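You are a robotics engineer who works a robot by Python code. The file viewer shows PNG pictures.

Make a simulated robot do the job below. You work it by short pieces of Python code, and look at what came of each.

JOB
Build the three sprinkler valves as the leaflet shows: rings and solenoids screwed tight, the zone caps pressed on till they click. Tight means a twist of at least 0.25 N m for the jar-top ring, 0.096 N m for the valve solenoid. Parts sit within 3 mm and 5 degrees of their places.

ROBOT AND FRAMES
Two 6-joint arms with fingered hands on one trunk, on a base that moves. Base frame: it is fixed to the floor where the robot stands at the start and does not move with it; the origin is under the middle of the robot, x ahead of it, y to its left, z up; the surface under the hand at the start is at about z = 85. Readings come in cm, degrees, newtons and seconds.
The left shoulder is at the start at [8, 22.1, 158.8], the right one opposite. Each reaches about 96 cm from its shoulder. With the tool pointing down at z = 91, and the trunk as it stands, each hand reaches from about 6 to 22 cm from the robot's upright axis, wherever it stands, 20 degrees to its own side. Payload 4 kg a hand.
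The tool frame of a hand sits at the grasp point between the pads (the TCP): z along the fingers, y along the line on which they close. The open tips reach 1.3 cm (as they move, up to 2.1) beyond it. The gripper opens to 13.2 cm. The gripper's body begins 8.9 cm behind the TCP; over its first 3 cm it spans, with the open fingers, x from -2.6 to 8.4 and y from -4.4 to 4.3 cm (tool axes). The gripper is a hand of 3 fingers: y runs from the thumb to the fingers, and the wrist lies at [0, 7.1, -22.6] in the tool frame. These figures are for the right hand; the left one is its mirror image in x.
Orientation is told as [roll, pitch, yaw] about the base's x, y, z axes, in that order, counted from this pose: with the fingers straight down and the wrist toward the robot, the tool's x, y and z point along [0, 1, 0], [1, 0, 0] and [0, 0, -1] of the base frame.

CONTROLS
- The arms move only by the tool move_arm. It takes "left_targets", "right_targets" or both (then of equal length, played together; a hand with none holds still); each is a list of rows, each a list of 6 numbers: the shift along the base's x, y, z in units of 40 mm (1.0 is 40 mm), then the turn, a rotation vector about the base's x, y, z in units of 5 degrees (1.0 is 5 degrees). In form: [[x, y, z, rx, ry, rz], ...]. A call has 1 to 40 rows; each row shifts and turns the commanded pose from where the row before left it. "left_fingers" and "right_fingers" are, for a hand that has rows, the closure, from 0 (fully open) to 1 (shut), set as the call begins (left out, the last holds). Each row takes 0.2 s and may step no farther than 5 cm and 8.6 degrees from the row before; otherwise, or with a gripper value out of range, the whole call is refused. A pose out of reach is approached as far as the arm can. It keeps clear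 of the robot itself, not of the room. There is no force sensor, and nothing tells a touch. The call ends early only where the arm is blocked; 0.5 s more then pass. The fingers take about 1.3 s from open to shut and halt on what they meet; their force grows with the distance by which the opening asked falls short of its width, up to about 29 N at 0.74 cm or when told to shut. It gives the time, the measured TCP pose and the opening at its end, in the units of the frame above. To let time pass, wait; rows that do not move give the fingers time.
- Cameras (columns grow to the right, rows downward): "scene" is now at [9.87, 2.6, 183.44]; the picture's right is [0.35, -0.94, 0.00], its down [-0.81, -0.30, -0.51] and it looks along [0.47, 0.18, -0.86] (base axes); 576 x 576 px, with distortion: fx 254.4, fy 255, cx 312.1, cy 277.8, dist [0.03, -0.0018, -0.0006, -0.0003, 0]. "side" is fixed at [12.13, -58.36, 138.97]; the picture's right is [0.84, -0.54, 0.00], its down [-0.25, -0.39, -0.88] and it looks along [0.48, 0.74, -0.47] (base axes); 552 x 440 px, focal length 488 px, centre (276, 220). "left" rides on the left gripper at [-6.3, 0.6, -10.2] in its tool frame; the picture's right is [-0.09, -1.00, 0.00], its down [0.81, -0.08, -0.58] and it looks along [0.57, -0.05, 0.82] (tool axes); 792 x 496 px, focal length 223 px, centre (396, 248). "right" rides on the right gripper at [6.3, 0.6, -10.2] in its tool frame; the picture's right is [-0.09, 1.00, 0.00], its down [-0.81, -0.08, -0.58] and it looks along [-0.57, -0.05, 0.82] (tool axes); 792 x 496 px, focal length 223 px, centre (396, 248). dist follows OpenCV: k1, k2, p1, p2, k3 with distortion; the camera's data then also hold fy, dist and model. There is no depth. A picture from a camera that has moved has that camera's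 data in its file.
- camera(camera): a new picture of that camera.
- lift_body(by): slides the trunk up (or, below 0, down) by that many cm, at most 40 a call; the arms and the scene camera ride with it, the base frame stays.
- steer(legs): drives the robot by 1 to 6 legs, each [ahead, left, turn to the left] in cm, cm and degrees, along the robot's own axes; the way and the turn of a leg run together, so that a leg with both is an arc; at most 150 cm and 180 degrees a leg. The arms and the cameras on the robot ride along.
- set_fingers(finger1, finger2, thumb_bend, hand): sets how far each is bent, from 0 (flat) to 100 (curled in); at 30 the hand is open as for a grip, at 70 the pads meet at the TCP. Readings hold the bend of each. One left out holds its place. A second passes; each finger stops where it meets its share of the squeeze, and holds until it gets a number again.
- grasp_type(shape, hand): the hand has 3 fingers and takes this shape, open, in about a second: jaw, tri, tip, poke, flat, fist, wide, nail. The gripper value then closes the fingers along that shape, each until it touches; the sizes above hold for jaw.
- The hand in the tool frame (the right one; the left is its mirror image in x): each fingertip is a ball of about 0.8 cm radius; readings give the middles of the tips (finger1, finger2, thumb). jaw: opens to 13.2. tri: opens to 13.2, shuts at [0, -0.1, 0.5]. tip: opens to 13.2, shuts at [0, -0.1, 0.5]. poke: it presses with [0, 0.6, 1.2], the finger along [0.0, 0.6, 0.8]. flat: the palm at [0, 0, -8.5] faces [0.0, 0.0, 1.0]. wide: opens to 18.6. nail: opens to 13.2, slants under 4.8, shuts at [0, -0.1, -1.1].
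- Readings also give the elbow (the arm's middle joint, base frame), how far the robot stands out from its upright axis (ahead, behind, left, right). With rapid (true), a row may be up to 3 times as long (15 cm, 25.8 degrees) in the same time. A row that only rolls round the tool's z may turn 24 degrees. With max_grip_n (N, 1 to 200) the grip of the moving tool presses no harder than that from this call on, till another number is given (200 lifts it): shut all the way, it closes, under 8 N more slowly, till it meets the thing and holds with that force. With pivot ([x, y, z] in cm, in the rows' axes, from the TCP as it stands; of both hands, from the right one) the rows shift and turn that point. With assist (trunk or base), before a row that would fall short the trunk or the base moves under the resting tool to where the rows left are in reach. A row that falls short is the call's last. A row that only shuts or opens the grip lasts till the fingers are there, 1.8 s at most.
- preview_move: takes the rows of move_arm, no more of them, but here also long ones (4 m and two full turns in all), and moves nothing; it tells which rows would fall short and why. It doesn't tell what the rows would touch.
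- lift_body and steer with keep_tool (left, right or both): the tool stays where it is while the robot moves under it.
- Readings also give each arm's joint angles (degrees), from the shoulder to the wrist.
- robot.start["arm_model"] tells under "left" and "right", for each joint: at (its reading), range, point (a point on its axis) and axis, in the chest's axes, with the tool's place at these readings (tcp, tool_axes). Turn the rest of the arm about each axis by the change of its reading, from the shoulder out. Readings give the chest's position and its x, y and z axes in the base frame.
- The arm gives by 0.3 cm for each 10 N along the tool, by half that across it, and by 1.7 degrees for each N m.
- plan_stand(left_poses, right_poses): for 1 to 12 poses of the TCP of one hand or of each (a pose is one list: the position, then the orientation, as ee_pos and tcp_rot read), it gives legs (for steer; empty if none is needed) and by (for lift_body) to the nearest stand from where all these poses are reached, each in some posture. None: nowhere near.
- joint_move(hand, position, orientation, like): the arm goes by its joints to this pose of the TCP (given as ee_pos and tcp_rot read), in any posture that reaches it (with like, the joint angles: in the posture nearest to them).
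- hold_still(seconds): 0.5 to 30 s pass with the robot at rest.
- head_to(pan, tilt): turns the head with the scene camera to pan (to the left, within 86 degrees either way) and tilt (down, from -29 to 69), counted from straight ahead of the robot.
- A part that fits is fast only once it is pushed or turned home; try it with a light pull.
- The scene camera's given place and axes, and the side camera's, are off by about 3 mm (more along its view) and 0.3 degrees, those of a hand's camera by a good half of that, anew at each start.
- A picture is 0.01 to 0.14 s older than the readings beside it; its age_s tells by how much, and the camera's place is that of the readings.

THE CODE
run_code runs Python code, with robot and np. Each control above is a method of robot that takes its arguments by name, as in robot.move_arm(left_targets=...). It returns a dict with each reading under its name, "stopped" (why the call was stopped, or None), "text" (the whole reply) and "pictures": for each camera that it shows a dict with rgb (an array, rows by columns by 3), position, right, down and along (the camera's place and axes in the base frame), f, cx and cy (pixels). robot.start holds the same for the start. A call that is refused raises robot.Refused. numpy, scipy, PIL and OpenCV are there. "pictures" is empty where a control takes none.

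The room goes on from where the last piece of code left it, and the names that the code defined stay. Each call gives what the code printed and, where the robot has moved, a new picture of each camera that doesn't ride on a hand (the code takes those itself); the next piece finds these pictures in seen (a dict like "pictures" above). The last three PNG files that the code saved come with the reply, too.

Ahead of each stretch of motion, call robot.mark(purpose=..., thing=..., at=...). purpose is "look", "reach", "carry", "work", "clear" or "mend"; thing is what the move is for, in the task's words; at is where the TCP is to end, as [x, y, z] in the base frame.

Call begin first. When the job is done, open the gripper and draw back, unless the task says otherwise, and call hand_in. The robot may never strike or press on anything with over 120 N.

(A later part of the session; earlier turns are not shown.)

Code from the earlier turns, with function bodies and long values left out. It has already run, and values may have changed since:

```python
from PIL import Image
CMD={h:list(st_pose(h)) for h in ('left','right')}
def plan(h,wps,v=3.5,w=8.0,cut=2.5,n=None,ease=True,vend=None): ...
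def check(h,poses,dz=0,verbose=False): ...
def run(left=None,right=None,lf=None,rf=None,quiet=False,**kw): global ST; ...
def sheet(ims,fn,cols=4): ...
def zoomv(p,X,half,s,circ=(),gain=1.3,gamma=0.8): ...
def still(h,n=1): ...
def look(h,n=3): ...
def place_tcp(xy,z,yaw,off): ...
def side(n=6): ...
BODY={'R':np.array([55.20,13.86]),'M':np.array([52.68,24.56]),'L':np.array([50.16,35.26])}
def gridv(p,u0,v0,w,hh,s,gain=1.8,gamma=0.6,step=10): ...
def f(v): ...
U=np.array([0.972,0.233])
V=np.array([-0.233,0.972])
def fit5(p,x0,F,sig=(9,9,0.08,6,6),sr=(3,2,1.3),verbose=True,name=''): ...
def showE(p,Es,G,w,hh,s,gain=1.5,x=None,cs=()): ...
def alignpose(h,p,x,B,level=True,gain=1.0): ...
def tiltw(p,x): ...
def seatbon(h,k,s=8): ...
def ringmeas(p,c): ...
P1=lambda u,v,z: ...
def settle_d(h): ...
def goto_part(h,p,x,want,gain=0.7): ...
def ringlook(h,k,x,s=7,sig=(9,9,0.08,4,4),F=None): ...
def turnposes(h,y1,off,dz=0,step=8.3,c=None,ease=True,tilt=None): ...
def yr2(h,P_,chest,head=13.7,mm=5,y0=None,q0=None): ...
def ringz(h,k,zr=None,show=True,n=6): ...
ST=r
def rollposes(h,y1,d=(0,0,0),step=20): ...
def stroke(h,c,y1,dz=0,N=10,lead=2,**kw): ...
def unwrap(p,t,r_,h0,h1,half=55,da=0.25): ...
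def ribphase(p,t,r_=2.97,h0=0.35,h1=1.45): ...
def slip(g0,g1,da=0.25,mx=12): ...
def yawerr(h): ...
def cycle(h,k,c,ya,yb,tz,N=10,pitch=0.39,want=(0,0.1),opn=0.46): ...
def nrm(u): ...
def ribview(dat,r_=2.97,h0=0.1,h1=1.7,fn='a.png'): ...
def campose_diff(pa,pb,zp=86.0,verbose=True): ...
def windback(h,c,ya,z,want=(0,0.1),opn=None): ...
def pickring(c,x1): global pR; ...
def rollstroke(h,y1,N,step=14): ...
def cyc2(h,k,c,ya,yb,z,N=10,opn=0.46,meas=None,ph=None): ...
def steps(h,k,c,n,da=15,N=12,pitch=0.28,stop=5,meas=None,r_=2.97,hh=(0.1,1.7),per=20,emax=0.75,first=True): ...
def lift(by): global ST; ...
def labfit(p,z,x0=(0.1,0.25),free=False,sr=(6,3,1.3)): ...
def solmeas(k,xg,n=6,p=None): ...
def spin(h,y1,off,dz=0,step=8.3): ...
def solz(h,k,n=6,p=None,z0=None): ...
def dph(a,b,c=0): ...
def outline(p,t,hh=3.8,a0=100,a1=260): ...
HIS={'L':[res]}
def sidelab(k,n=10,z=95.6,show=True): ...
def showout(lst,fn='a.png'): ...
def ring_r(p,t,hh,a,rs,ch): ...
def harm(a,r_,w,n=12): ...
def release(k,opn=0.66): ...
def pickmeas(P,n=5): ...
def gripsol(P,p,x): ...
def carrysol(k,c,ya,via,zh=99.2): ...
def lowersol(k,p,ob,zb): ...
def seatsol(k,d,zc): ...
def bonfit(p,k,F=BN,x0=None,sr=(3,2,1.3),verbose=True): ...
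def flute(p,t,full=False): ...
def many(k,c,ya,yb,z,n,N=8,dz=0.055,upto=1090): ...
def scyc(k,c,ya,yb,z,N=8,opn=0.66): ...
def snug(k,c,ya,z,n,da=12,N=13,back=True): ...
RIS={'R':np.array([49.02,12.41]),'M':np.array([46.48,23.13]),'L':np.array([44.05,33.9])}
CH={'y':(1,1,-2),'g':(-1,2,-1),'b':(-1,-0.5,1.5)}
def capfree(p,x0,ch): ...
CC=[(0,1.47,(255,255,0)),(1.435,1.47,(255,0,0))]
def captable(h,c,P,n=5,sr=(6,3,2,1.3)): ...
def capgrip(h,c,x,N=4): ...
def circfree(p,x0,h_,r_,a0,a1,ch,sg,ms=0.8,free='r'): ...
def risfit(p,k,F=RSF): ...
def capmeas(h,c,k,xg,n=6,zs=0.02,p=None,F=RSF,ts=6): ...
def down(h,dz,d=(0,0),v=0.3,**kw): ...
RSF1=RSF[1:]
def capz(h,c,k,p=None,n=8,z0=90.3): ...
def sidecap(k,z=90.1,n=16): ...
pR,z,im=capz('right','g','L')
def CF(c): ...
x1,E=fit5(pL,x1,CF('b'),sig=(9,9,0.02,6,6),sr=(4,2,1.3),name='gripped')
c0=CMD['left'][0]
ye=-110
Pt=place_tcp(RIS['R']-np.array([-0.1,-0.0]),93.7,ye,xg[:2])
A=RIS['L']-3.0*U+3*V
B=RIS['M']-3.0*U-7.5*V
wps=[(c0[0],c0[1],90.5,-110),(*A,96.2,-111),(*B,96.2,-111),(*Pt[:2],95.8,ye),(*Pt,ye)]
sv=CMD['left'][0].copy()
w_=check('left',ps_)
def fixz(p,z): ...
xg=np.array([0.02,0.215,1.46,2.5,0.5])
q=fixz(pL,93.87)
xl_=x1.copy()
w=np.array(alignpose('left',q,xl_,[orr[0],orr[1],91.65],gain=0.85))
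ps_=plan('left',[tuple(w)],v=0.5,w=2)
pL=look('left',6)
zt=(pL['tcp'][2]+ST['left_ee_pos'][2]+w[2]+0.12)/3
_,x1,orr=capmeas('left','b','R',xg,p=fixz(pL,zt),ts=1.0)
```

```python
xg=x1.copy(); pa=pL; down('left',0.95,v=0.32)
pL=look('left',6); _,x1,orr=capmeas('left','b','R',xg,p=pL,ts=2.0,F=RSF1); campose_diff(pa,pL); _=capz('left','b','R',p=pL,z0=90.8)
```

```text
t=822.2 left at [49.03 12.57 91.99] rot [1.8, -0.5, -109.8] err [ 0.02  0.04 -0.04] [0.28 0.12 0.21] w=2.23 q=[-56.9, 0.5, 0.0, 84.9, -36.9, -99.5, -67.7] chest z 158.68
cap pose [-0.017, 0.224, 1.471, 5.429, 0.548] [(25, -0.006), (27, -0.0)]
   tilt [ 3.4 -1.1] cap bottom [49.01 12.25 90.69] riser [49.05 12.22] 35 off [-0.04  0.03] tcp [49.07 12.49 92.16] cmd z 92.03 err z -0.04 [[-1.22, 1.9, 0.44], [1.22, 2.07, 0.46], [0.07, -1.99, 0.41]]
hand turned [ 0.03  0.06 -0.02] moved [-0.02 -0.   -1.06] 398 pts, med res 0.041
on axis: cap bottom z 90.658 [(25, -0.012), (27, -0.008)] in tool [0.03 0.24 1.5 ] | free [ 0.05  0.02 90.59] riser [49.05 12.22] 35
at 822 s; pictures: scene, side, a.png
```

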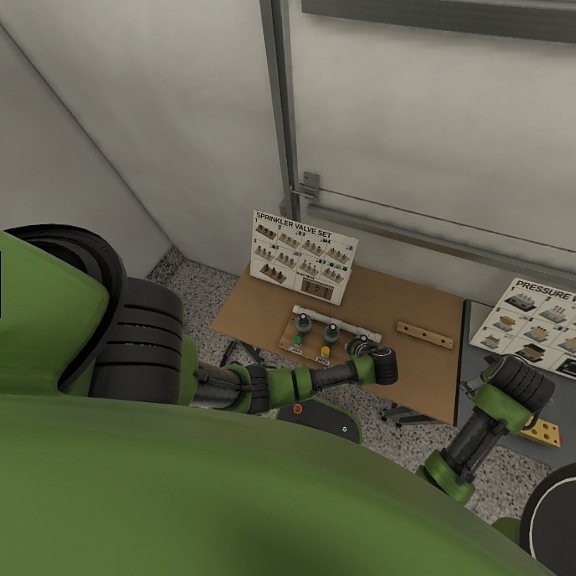

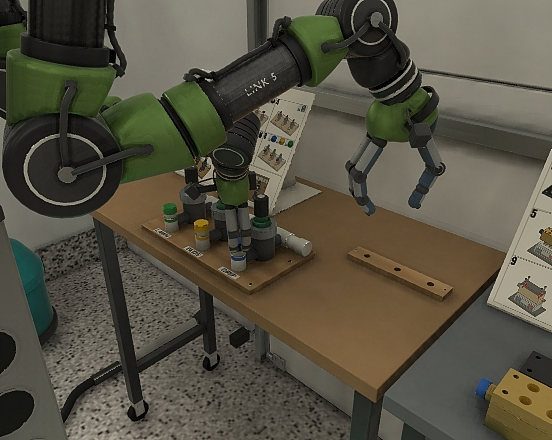

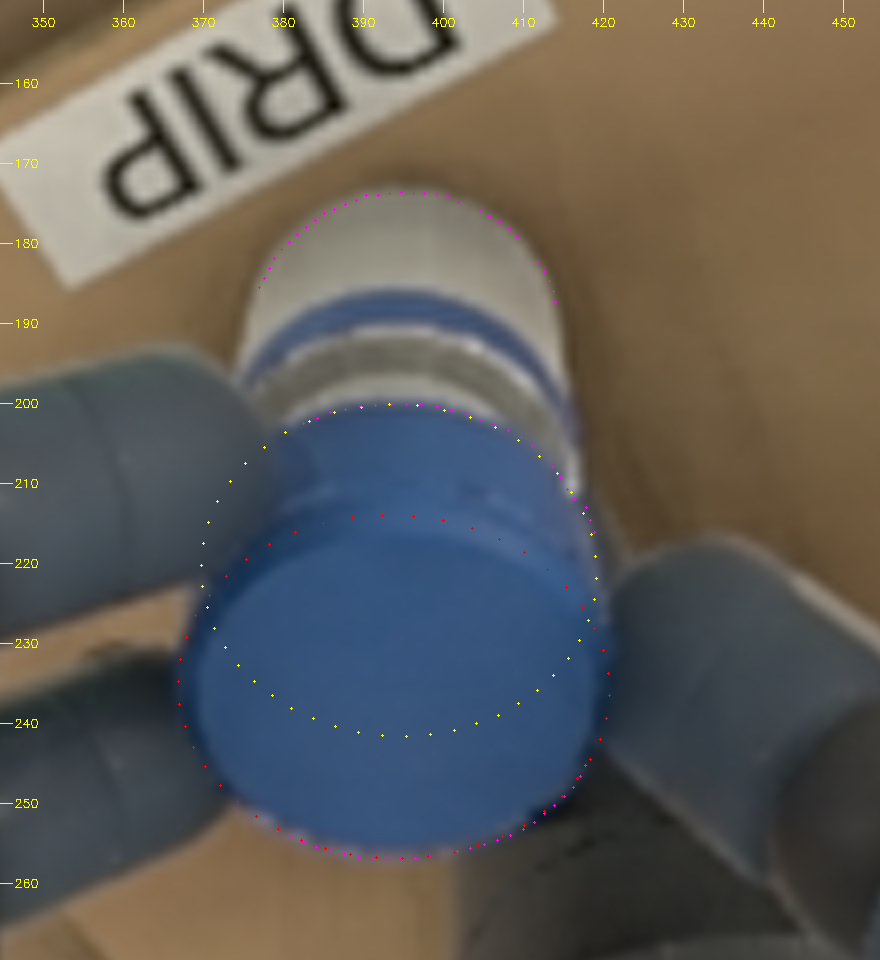

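```python
robot.mark(purpose='work',thing='blue zone cap',at=[49.05,12.55,91.4])
run(left=still('left',1),lf=1.0,max_grip_n=29)
pa=pL; down('left',CMD['left'][0][2]-90.35,v=0.31)
pL,z,im=capz('left','b','R'); campose_diff(pa,pL); print(pL['tipsnow']); sR1,ia=sidecap('R',90.35); Image.fromarray(np.hstack([im,ia])).save('a.png')
```

```text
t=823.1 left at [49.06 12.61 91.98] rot [1.8, -0.5, -109.8] err [ 0.05  0.08 -0.05] [0.28 0.12 0.21] w=2.26 q=[-56.8, 0.5, 0.0, 84.9, -37.0, -99.5, -67.7] chest z 158.68
t=824.7 left at [49.01 12.6  91.3 ] rot [2.2, -0.6, -110.0] err [0.   0.07 0.95] [ 0.05 -0.22  0.01] w=2.43 q=[-56.9, 0.9, 0.0, 83.2, -36.9, -98.2, -66.6] chest z 158.76
on axis: cap bottom z 90.412 [(22, -0.005), (26, -0.008)] in tool [-0.01  0.19  0.97] | free [-0.01 -0.02 90.41] riser [49.11 12.28] 35
hand turned [-0.14 -0.35 -0.06] moved [ 0.01 -0.1  -0.69] 383 pts, med res 0.038
[[-1.17, 1.59, 0.4], [1.24, 1.82, 0.43], [0.01, -1.79, 0.34]]
at 825 s; pictures: scene, side, a.png
```

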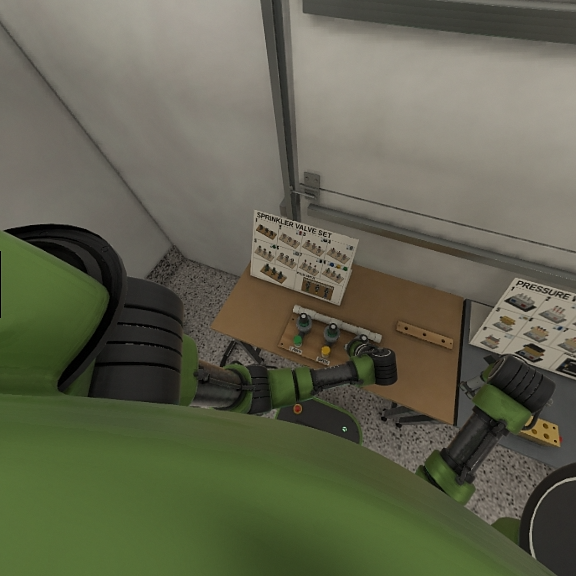

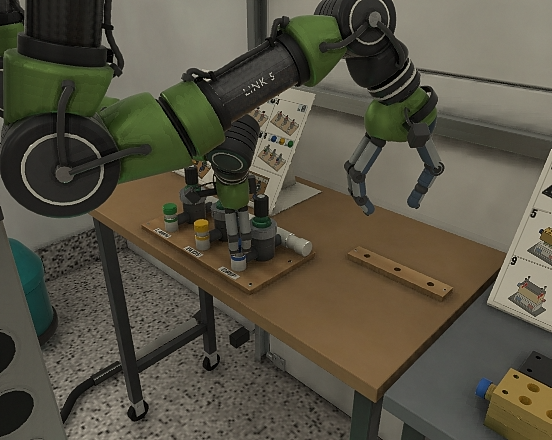

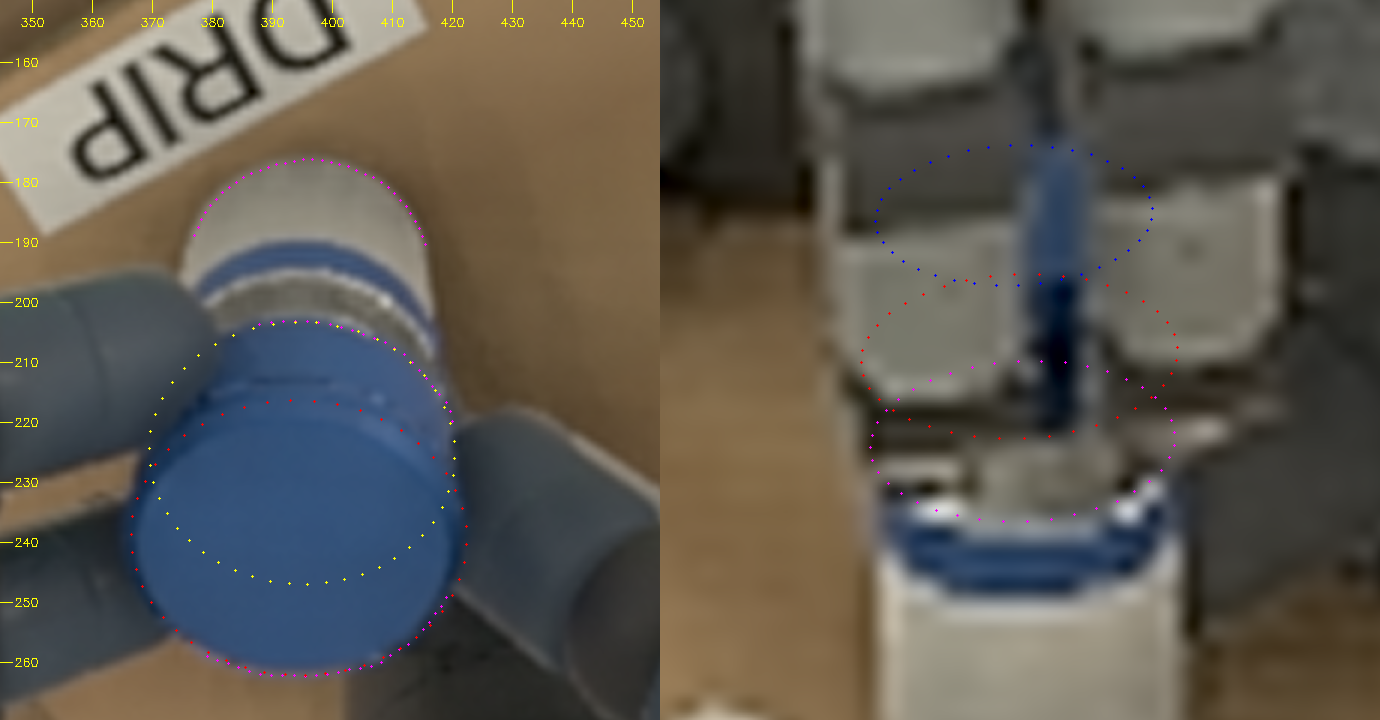

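```python
down('left',-1.1,v=0.6)
pa,z,im0=capz('left','b','R',n=5)
run(left=still('left',1),lf=1.0,max_grip_n=4)
down('left',-0.5,v=0.25)
pL,z,im=capz('left','b','R'); campose_diff(pa,pL); print(pL['tipsnow']); sR2,ia=sidecap('R',90.35); Image.fromarray(np.hstack([im,ia])).save('a.png')
```

```text
t=825.5 left at [49.01 12.62 91.55] rot [1.9, -0.6, -110.0] err [0.   0.09 0.1 ] [0.16 0.06 0.01] w=2.37 q=[-56.9, 0.7, 0.0, 83.8, -36.8, -98.8, -67.1] chest z 158.68
on axis: cap bottom z 90.488 [(22, 0.012), (24, 0.006)] in tool [0.03 0.22 1.18] | free [-0.03  0.01 90.53] riser [49.07 12.19] 35
t=826.3 left at [48.9  12.47 91.59] rot [2.0, -0.5, -110.0] err [-0.11 -0.06  0.14] [ 0.22 -0.07  0.01] w=2.33 q=[-56.9, 0.8, 0.0, 83.8, -36.8, -98.8, -67.0] chest z 158.7
t=827.1 left at [49.08 12.52 91.8 ] rot [1.9, -0.5, -109.9] err [ 0.07 -0.01 -0.15] [0.25 0.02 0.11] w=2.15 q=[-57.0, 0.6, 0.0, 84.5, -36.9, -99.4, -67.3] chest z 158.8
on axis: cap bottom z 90.443 [(25, 0.013), (25, 0.006)] in tool [0.01 0.16 1.49] | free [-0.04  0.   90.49] riser [49.17 12.26] 35
hand turned [ 0.04 -0.04  0.08] moved [-0.02 -0.01  0.28] 400 pts, med res 0.034
[[-1.25, 1.87, 0.46], [1.19, 1.9, 0.47], [0.03, -1.99, 0.31]]
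at 827 s; pictures: scene, side, a.png
```

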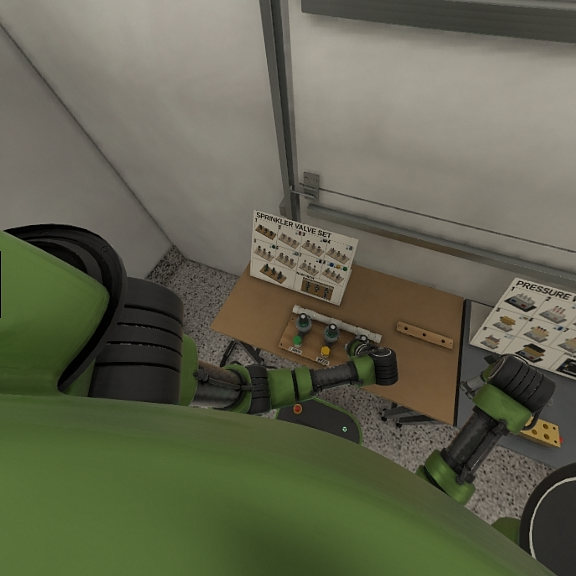

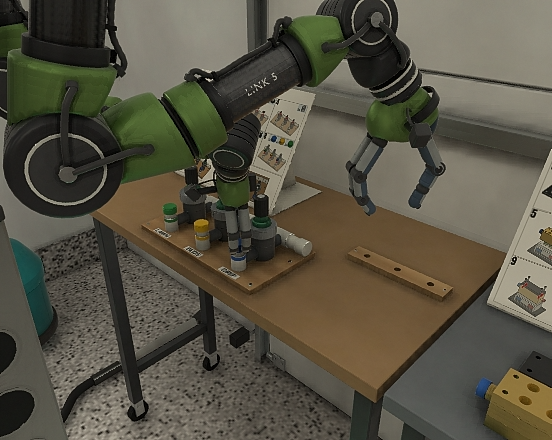

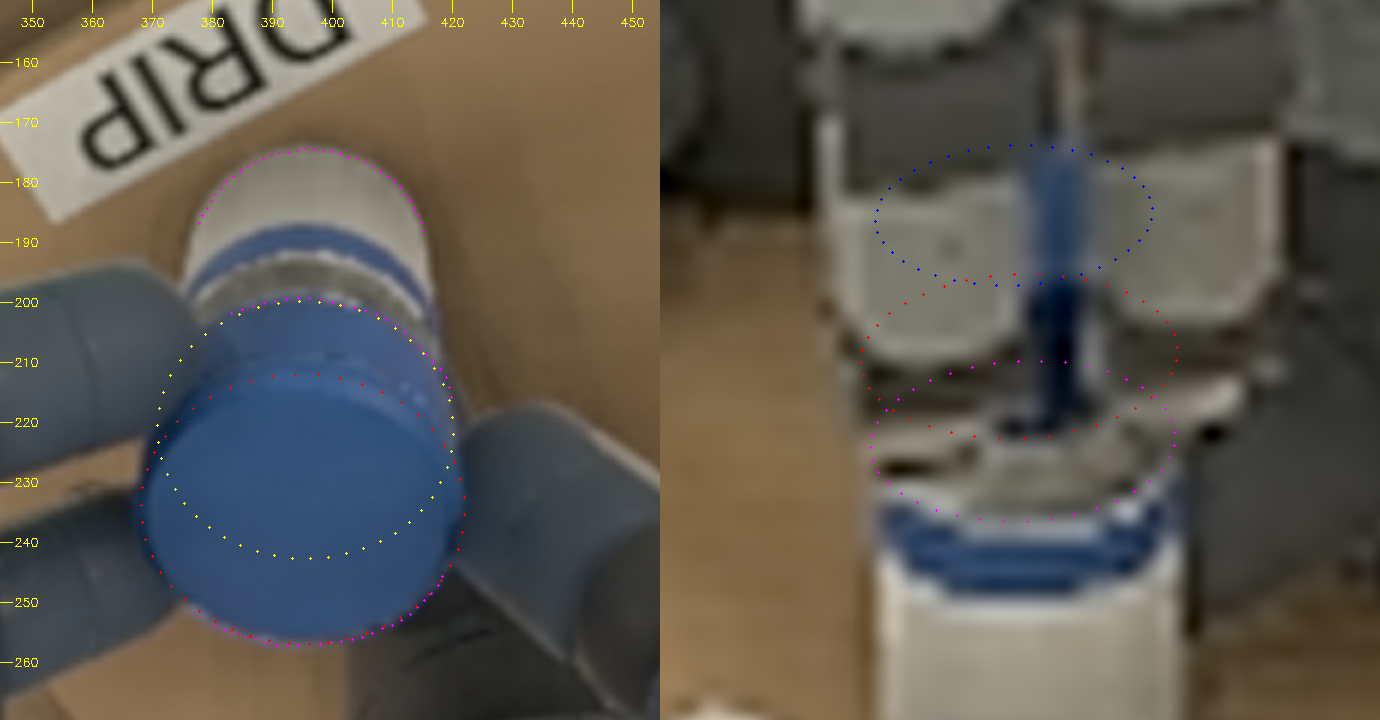

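```python
a=gridv(HIS['L'][-1][3],200,250,400,200,4,gain=1.1,gamma=0.9,step=50); b=gridv(pR,200,250,400,200,4,gain=1.1,gamma=0.9,step=50)
Image.fromarray(np.vstack([a,b])).save('a.png')
```

```text
at 827 s; pictures: a.png
```

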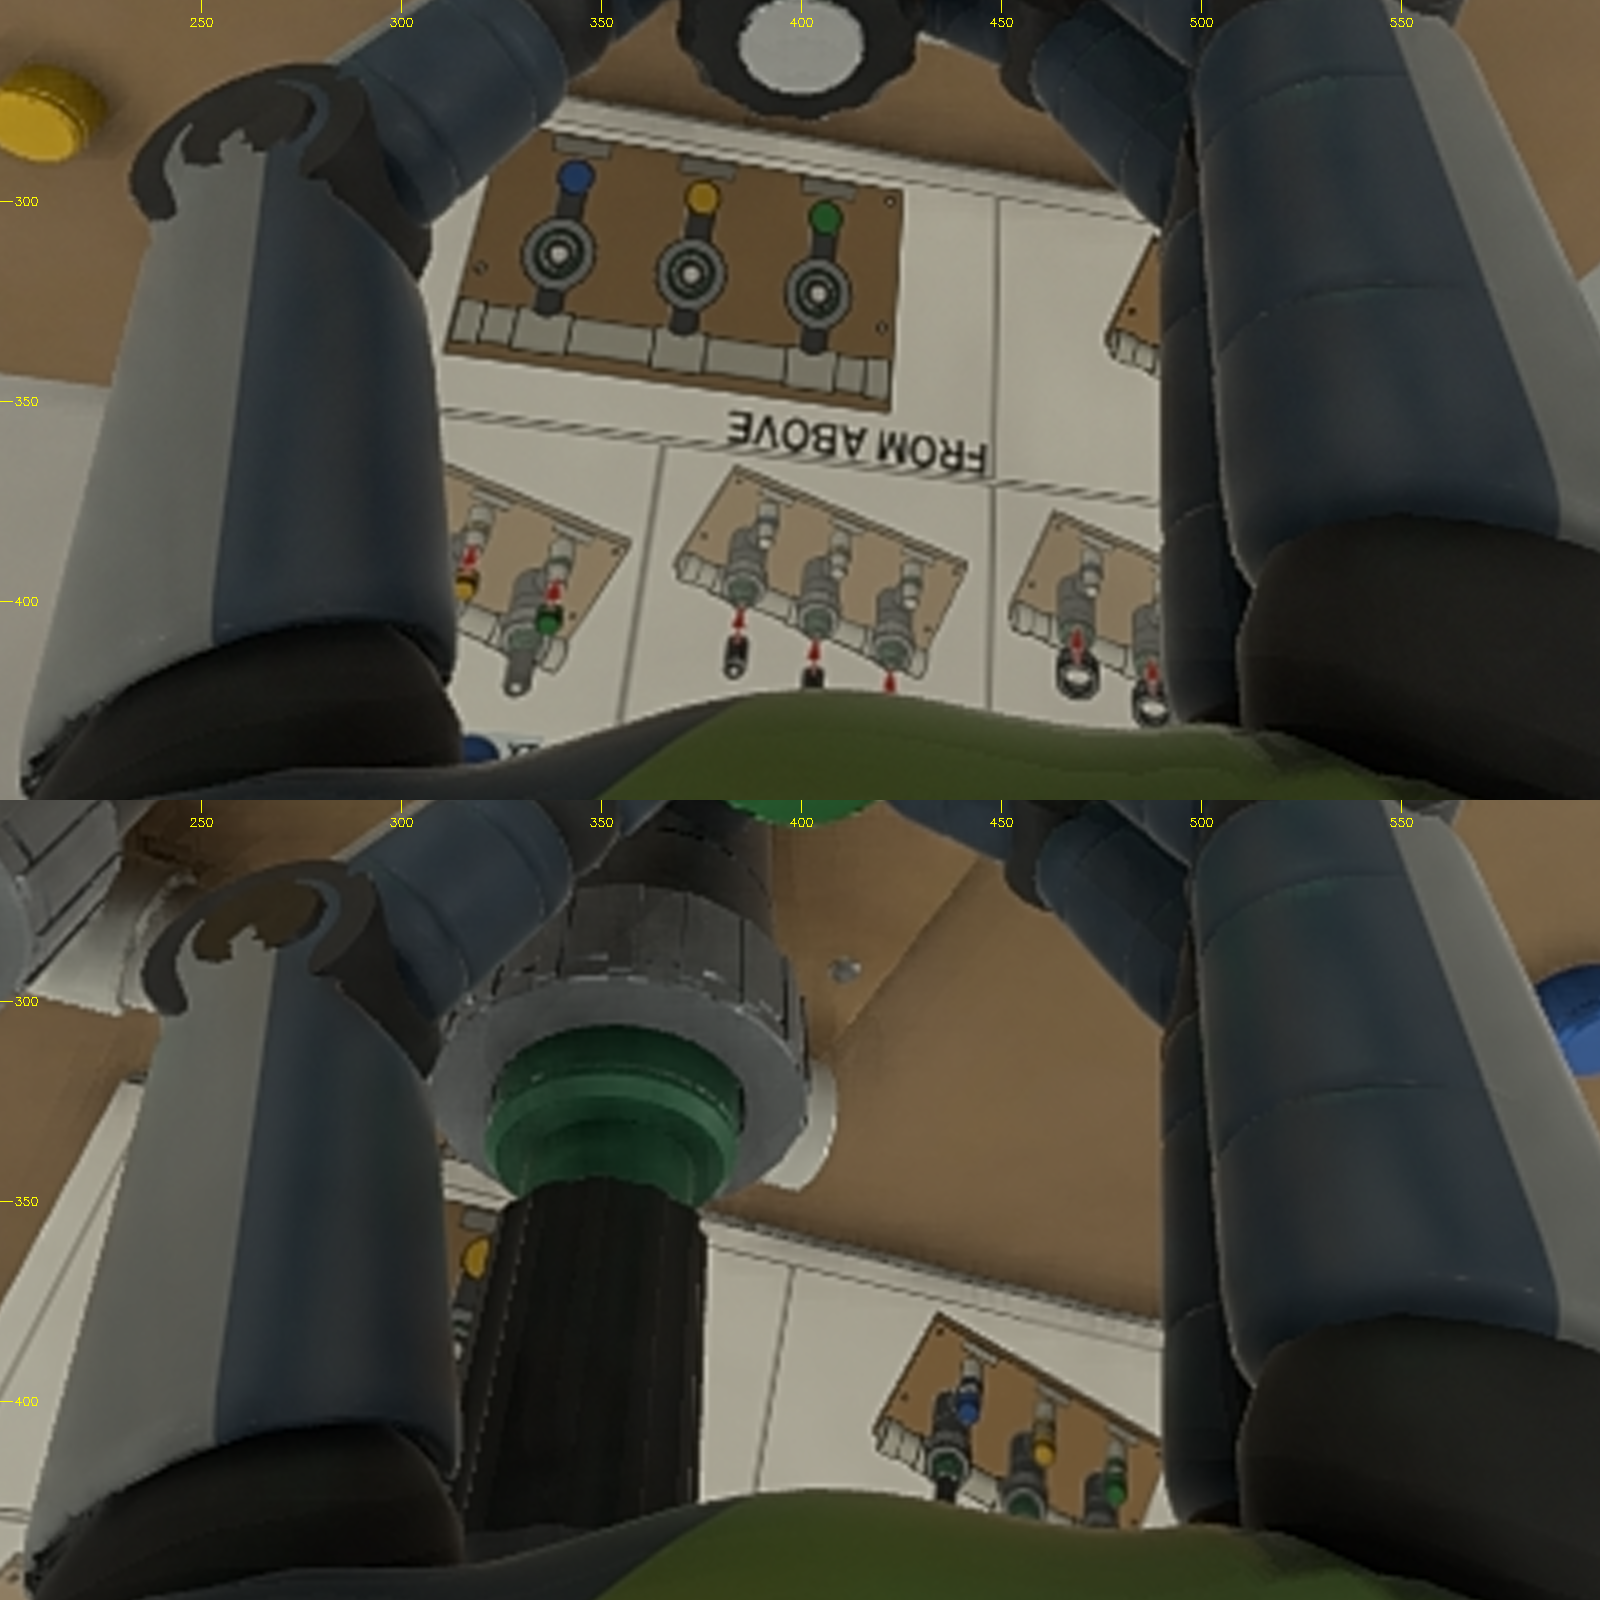

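```python
robot.mark(purpose='clear',thing='blue zone cap',at=[42,46,110])
run(left=still('left',1),lf=0.62,quiet=True)
c0=CMD['left'][0]
up=plan('left',[(c0[0],c0[1],97,-112),(c0[0]-0.3,c0[1]+0.5,103.5,-121),(45.5,25,106,-125),(42,46,110,-120)],v=3.8,w=7.5,cut=1.8); w_=check('left',up); print(np.array(up)[:,:4].round(1),w_); assert w_[0][0]>3
run(left=up)
run(left=still('left',1),right=still('right',1),lf=0.0,rf=0.0)
sF=side(24)
Image.fromarray(gridv(sF,130,150,200,150,8,gain=1.5,gamma=0.8,step=0)).save('a.png')
sheet([zoomv(sF,[*RIS[k],90.2],16,18,circ=[(RIS[k],90.35,1.5,(255,0,0)),(RIS[k],91.9,1.3,(255,255,255)),(RIS[k],89.4,1.45,(255,0,255))],gain=1.4,gamma=0.8) for k in 'LMR']+[zoomv(sF,[*BODY[k],95.5],24,12,circ=[(BODY[k],95.46,1.45,(255,255,0)),(BODY[k],99.29,0.69,(255,0,0)),(BODY[k],93.25,2.9,(0,255,255))],gain=1.8,gamma=0.7) for k in 'LMR'],'b.png',3)
pF=look('left',6); Image.fromarray(gridv(pF,0,0,792,496,2,gain=1.3,gamma=0.8,step=0)).save('c.png')
```

```text
[[  49.    12.5   93.9 -110.8]
 [  49.    12.6   97.5 -112.9]
 [  48.8   12.8  101.1 -117.6]
 [  48.3   14.5  103.8 -121.5]
 [  47.4   17.9  104.5 -122.6]
 [  46.5   21.3  105.2 -123.8]
 [  45.6   24.7  105.9 -124.7]
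 [  45.    28.2  106.6 -124.2]
 [  44.4   31.6  107.3 -123.4]
 [  43.8   35.1  107.9 -122.6]
 [  43.2   38.5  108.6 -121.8]
 [  42.7   42.   109.2 -120.9]
 [  42.2   44.8  109.8 -120.3]
 [  42.    46.   110.  -120. ]] ((np.float64(7.0), 3, array([ -55.,   -4.,  109.,  -42., -108.,  -92.])), array([   7.,  -23.,  136.,  -24.,  -81., -144.]))
t=832.0 left at [ 41.78  46.32 110.  ] rot [-0.1, 0.0, -120.0] err [-0.22  0.32  0.  ] [ 0.05  0.09 -0.  ] w=4.91 q=[7.3, -23.7, 0.0, 136.5, -24.3, -80.6, -143.9] chest z 158.8
t=833.3 left at [ 41.78  46.3  109.99] rot [-0.1, 0.0, -119.7] err [-0.22  0.3  -0.01] [0.05 0.09 0.3 ] w=13.0 q=[7.2, -23.7, 0.0, 136.4, -24.4, -80.7, -143.7] chest z 158.8
t=833.3 right at [ 57.79 -16.26 110.01] rot [0.0, -0.2, 155.4] err [-0.21 -0.26  0.01] [0.08 0.18 0.4 ] w=13.05 q=[20.8, -21.0, 0.0, 134.9, -11.4, -75.6, -163.6] chest z 158.8
at 833 s; pictures: scene, side, a.png, b.png, c.png
```

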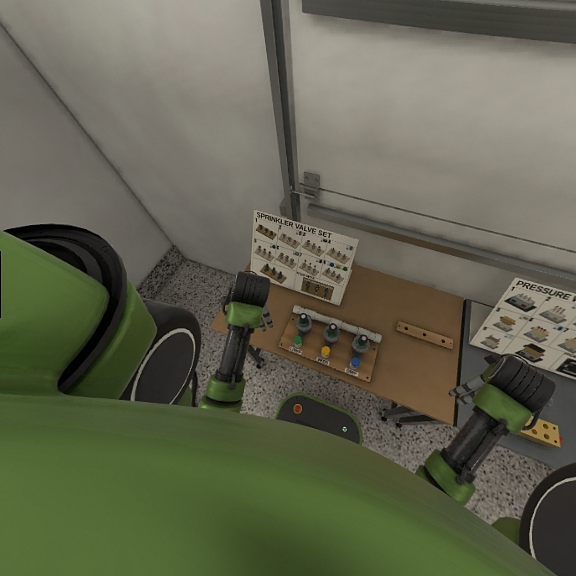

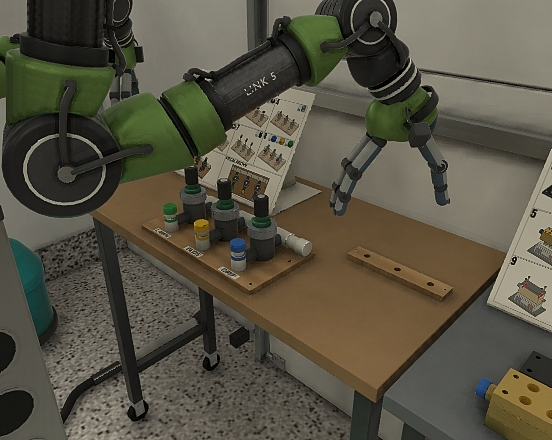

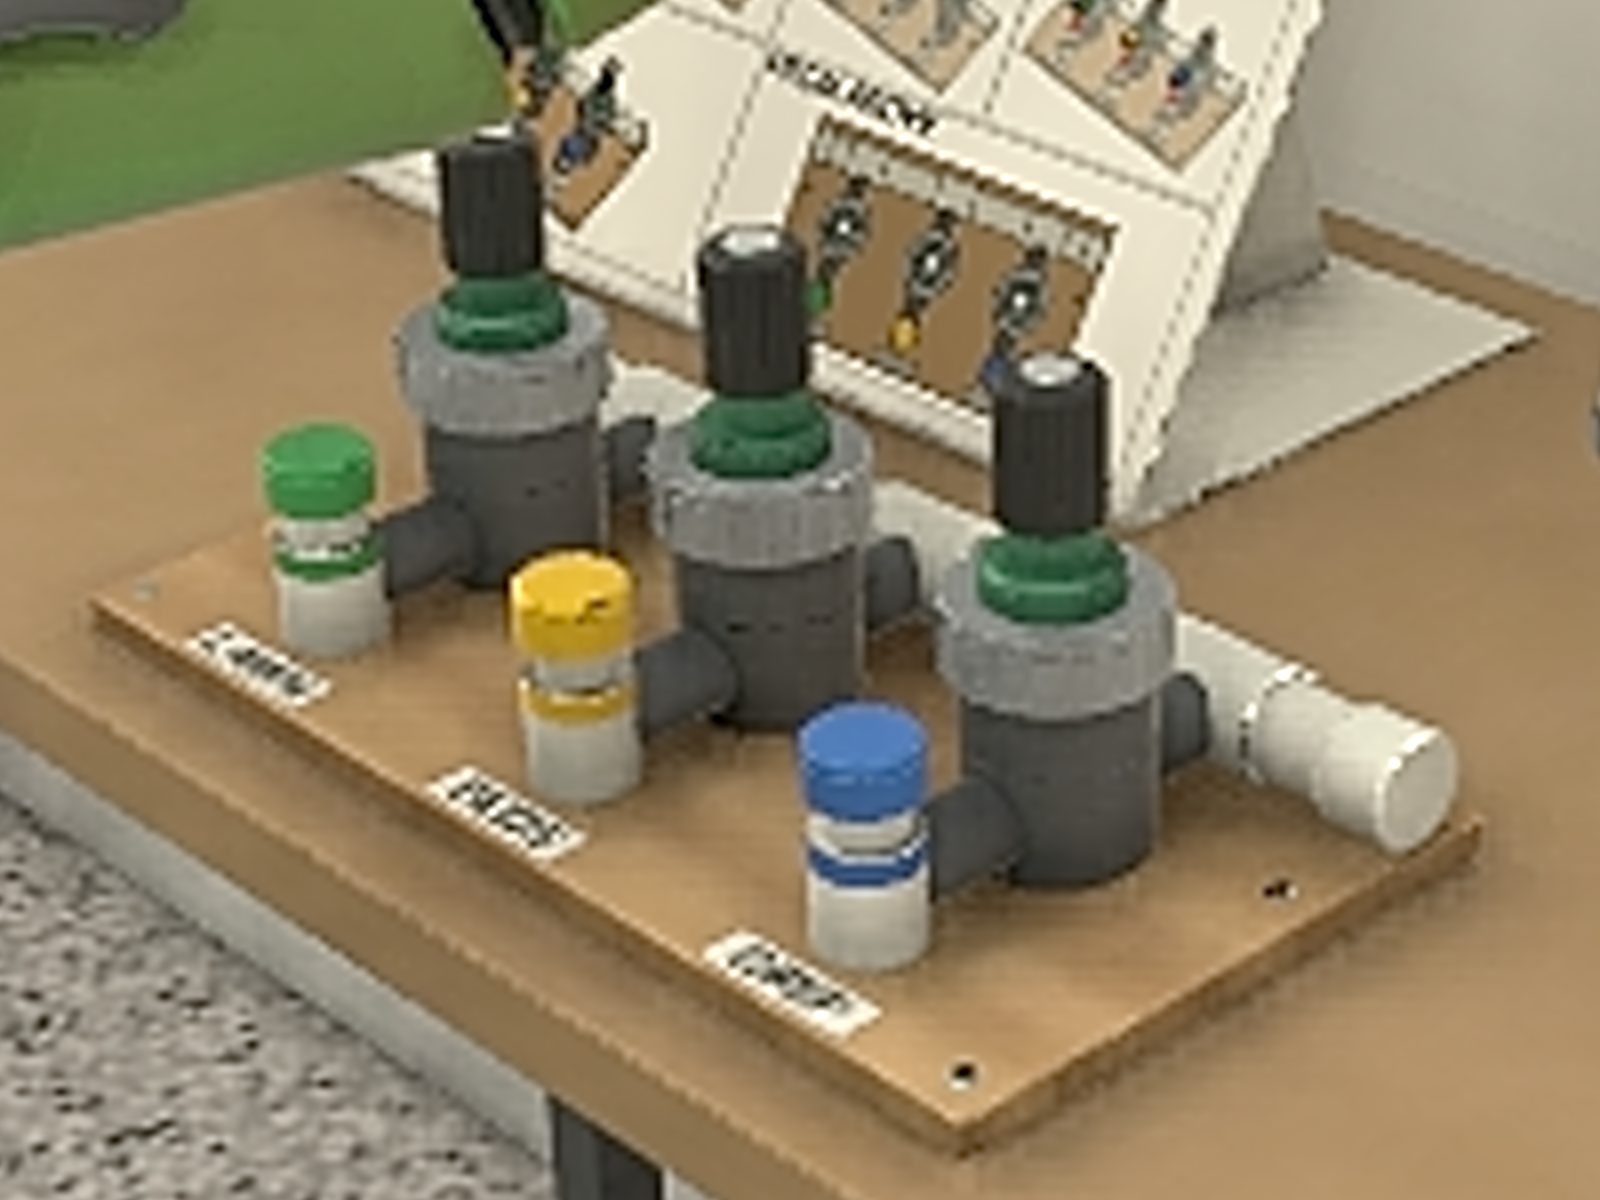

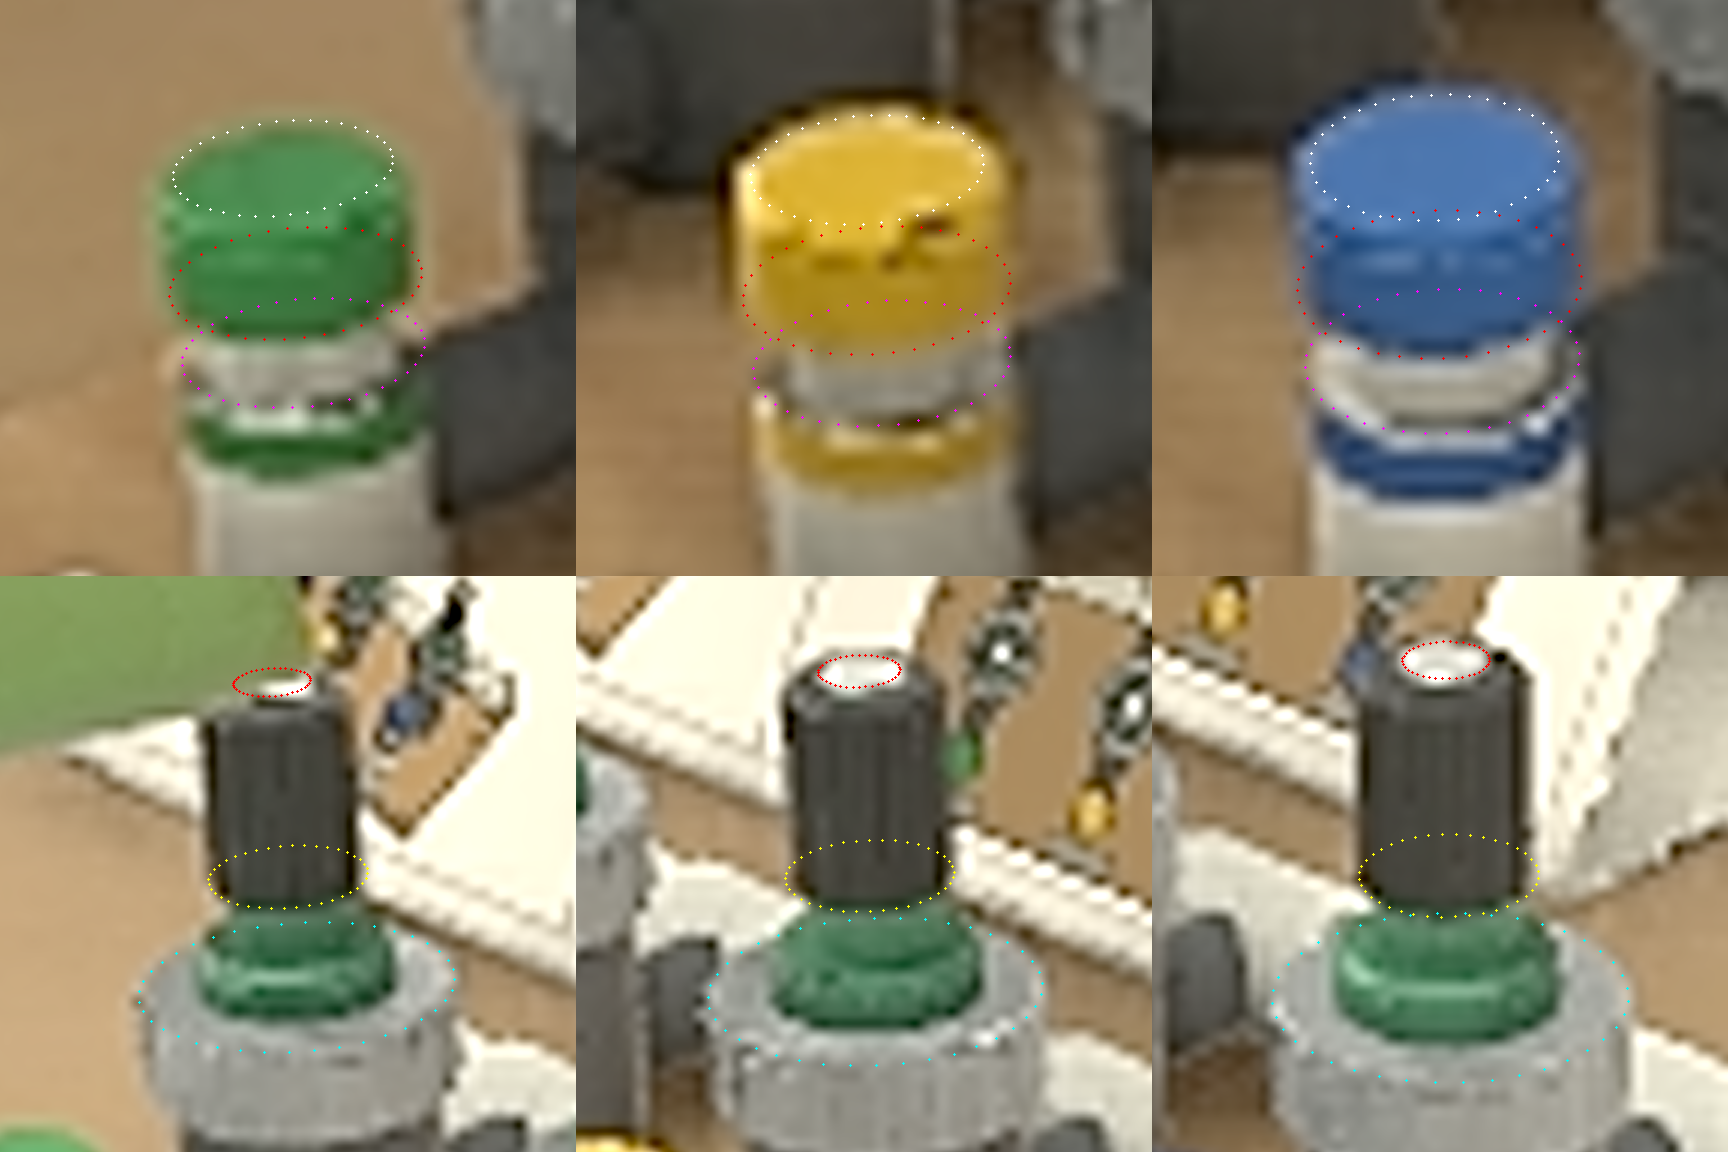

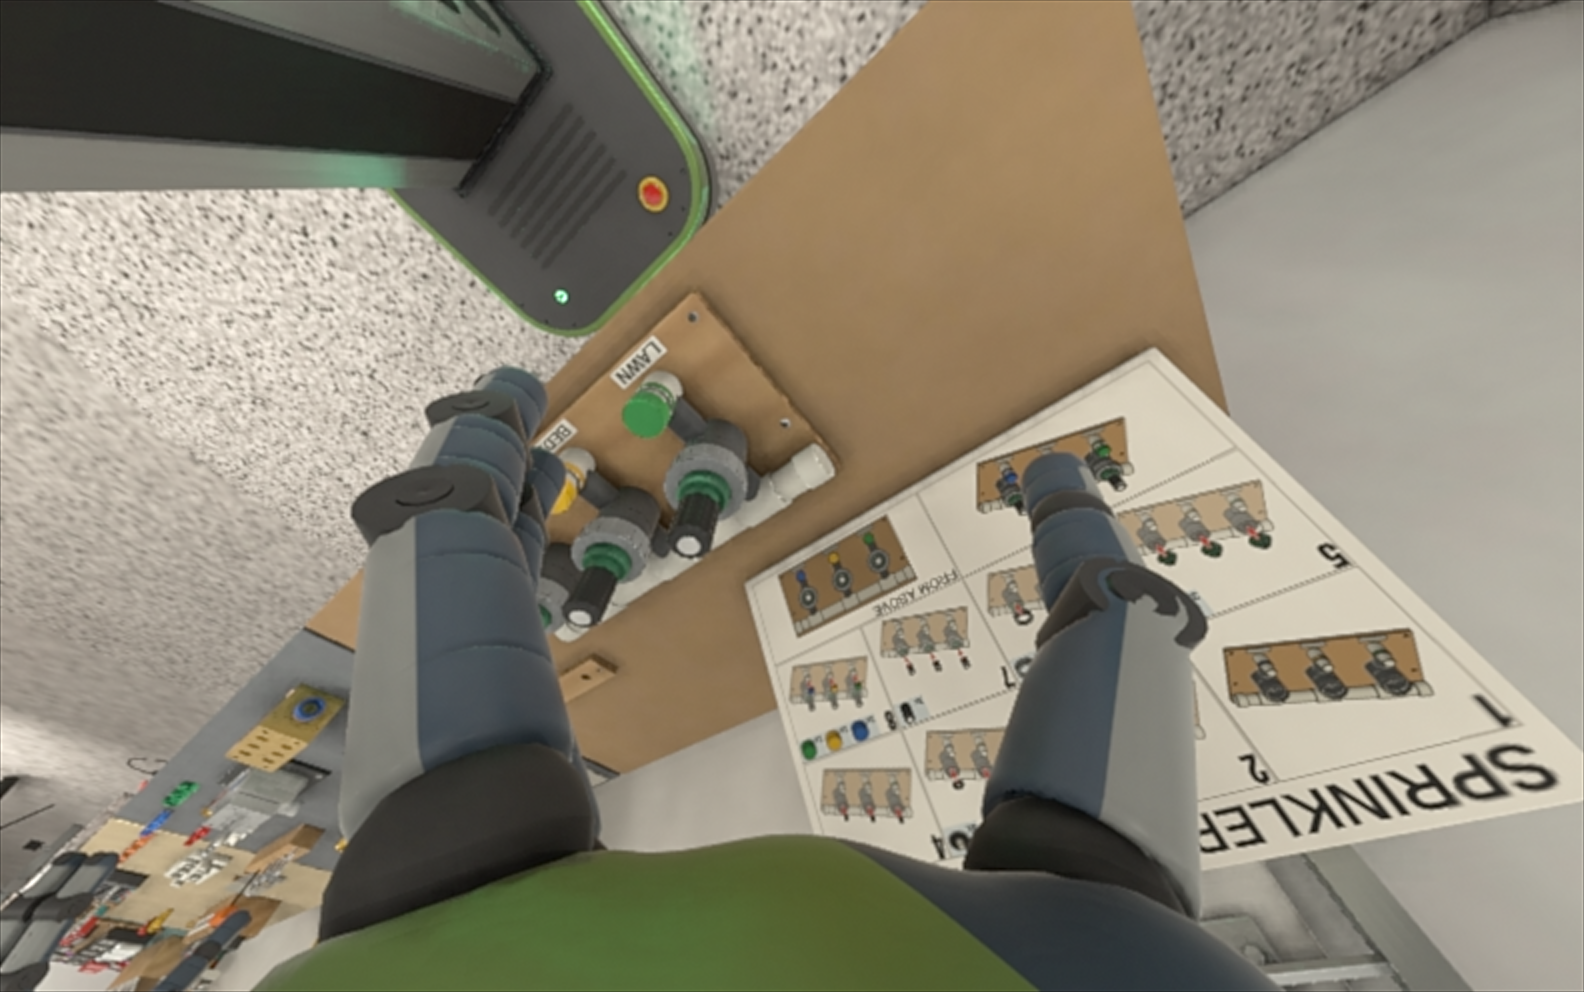

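Request:
hand_in()

```text
Handed in.
```

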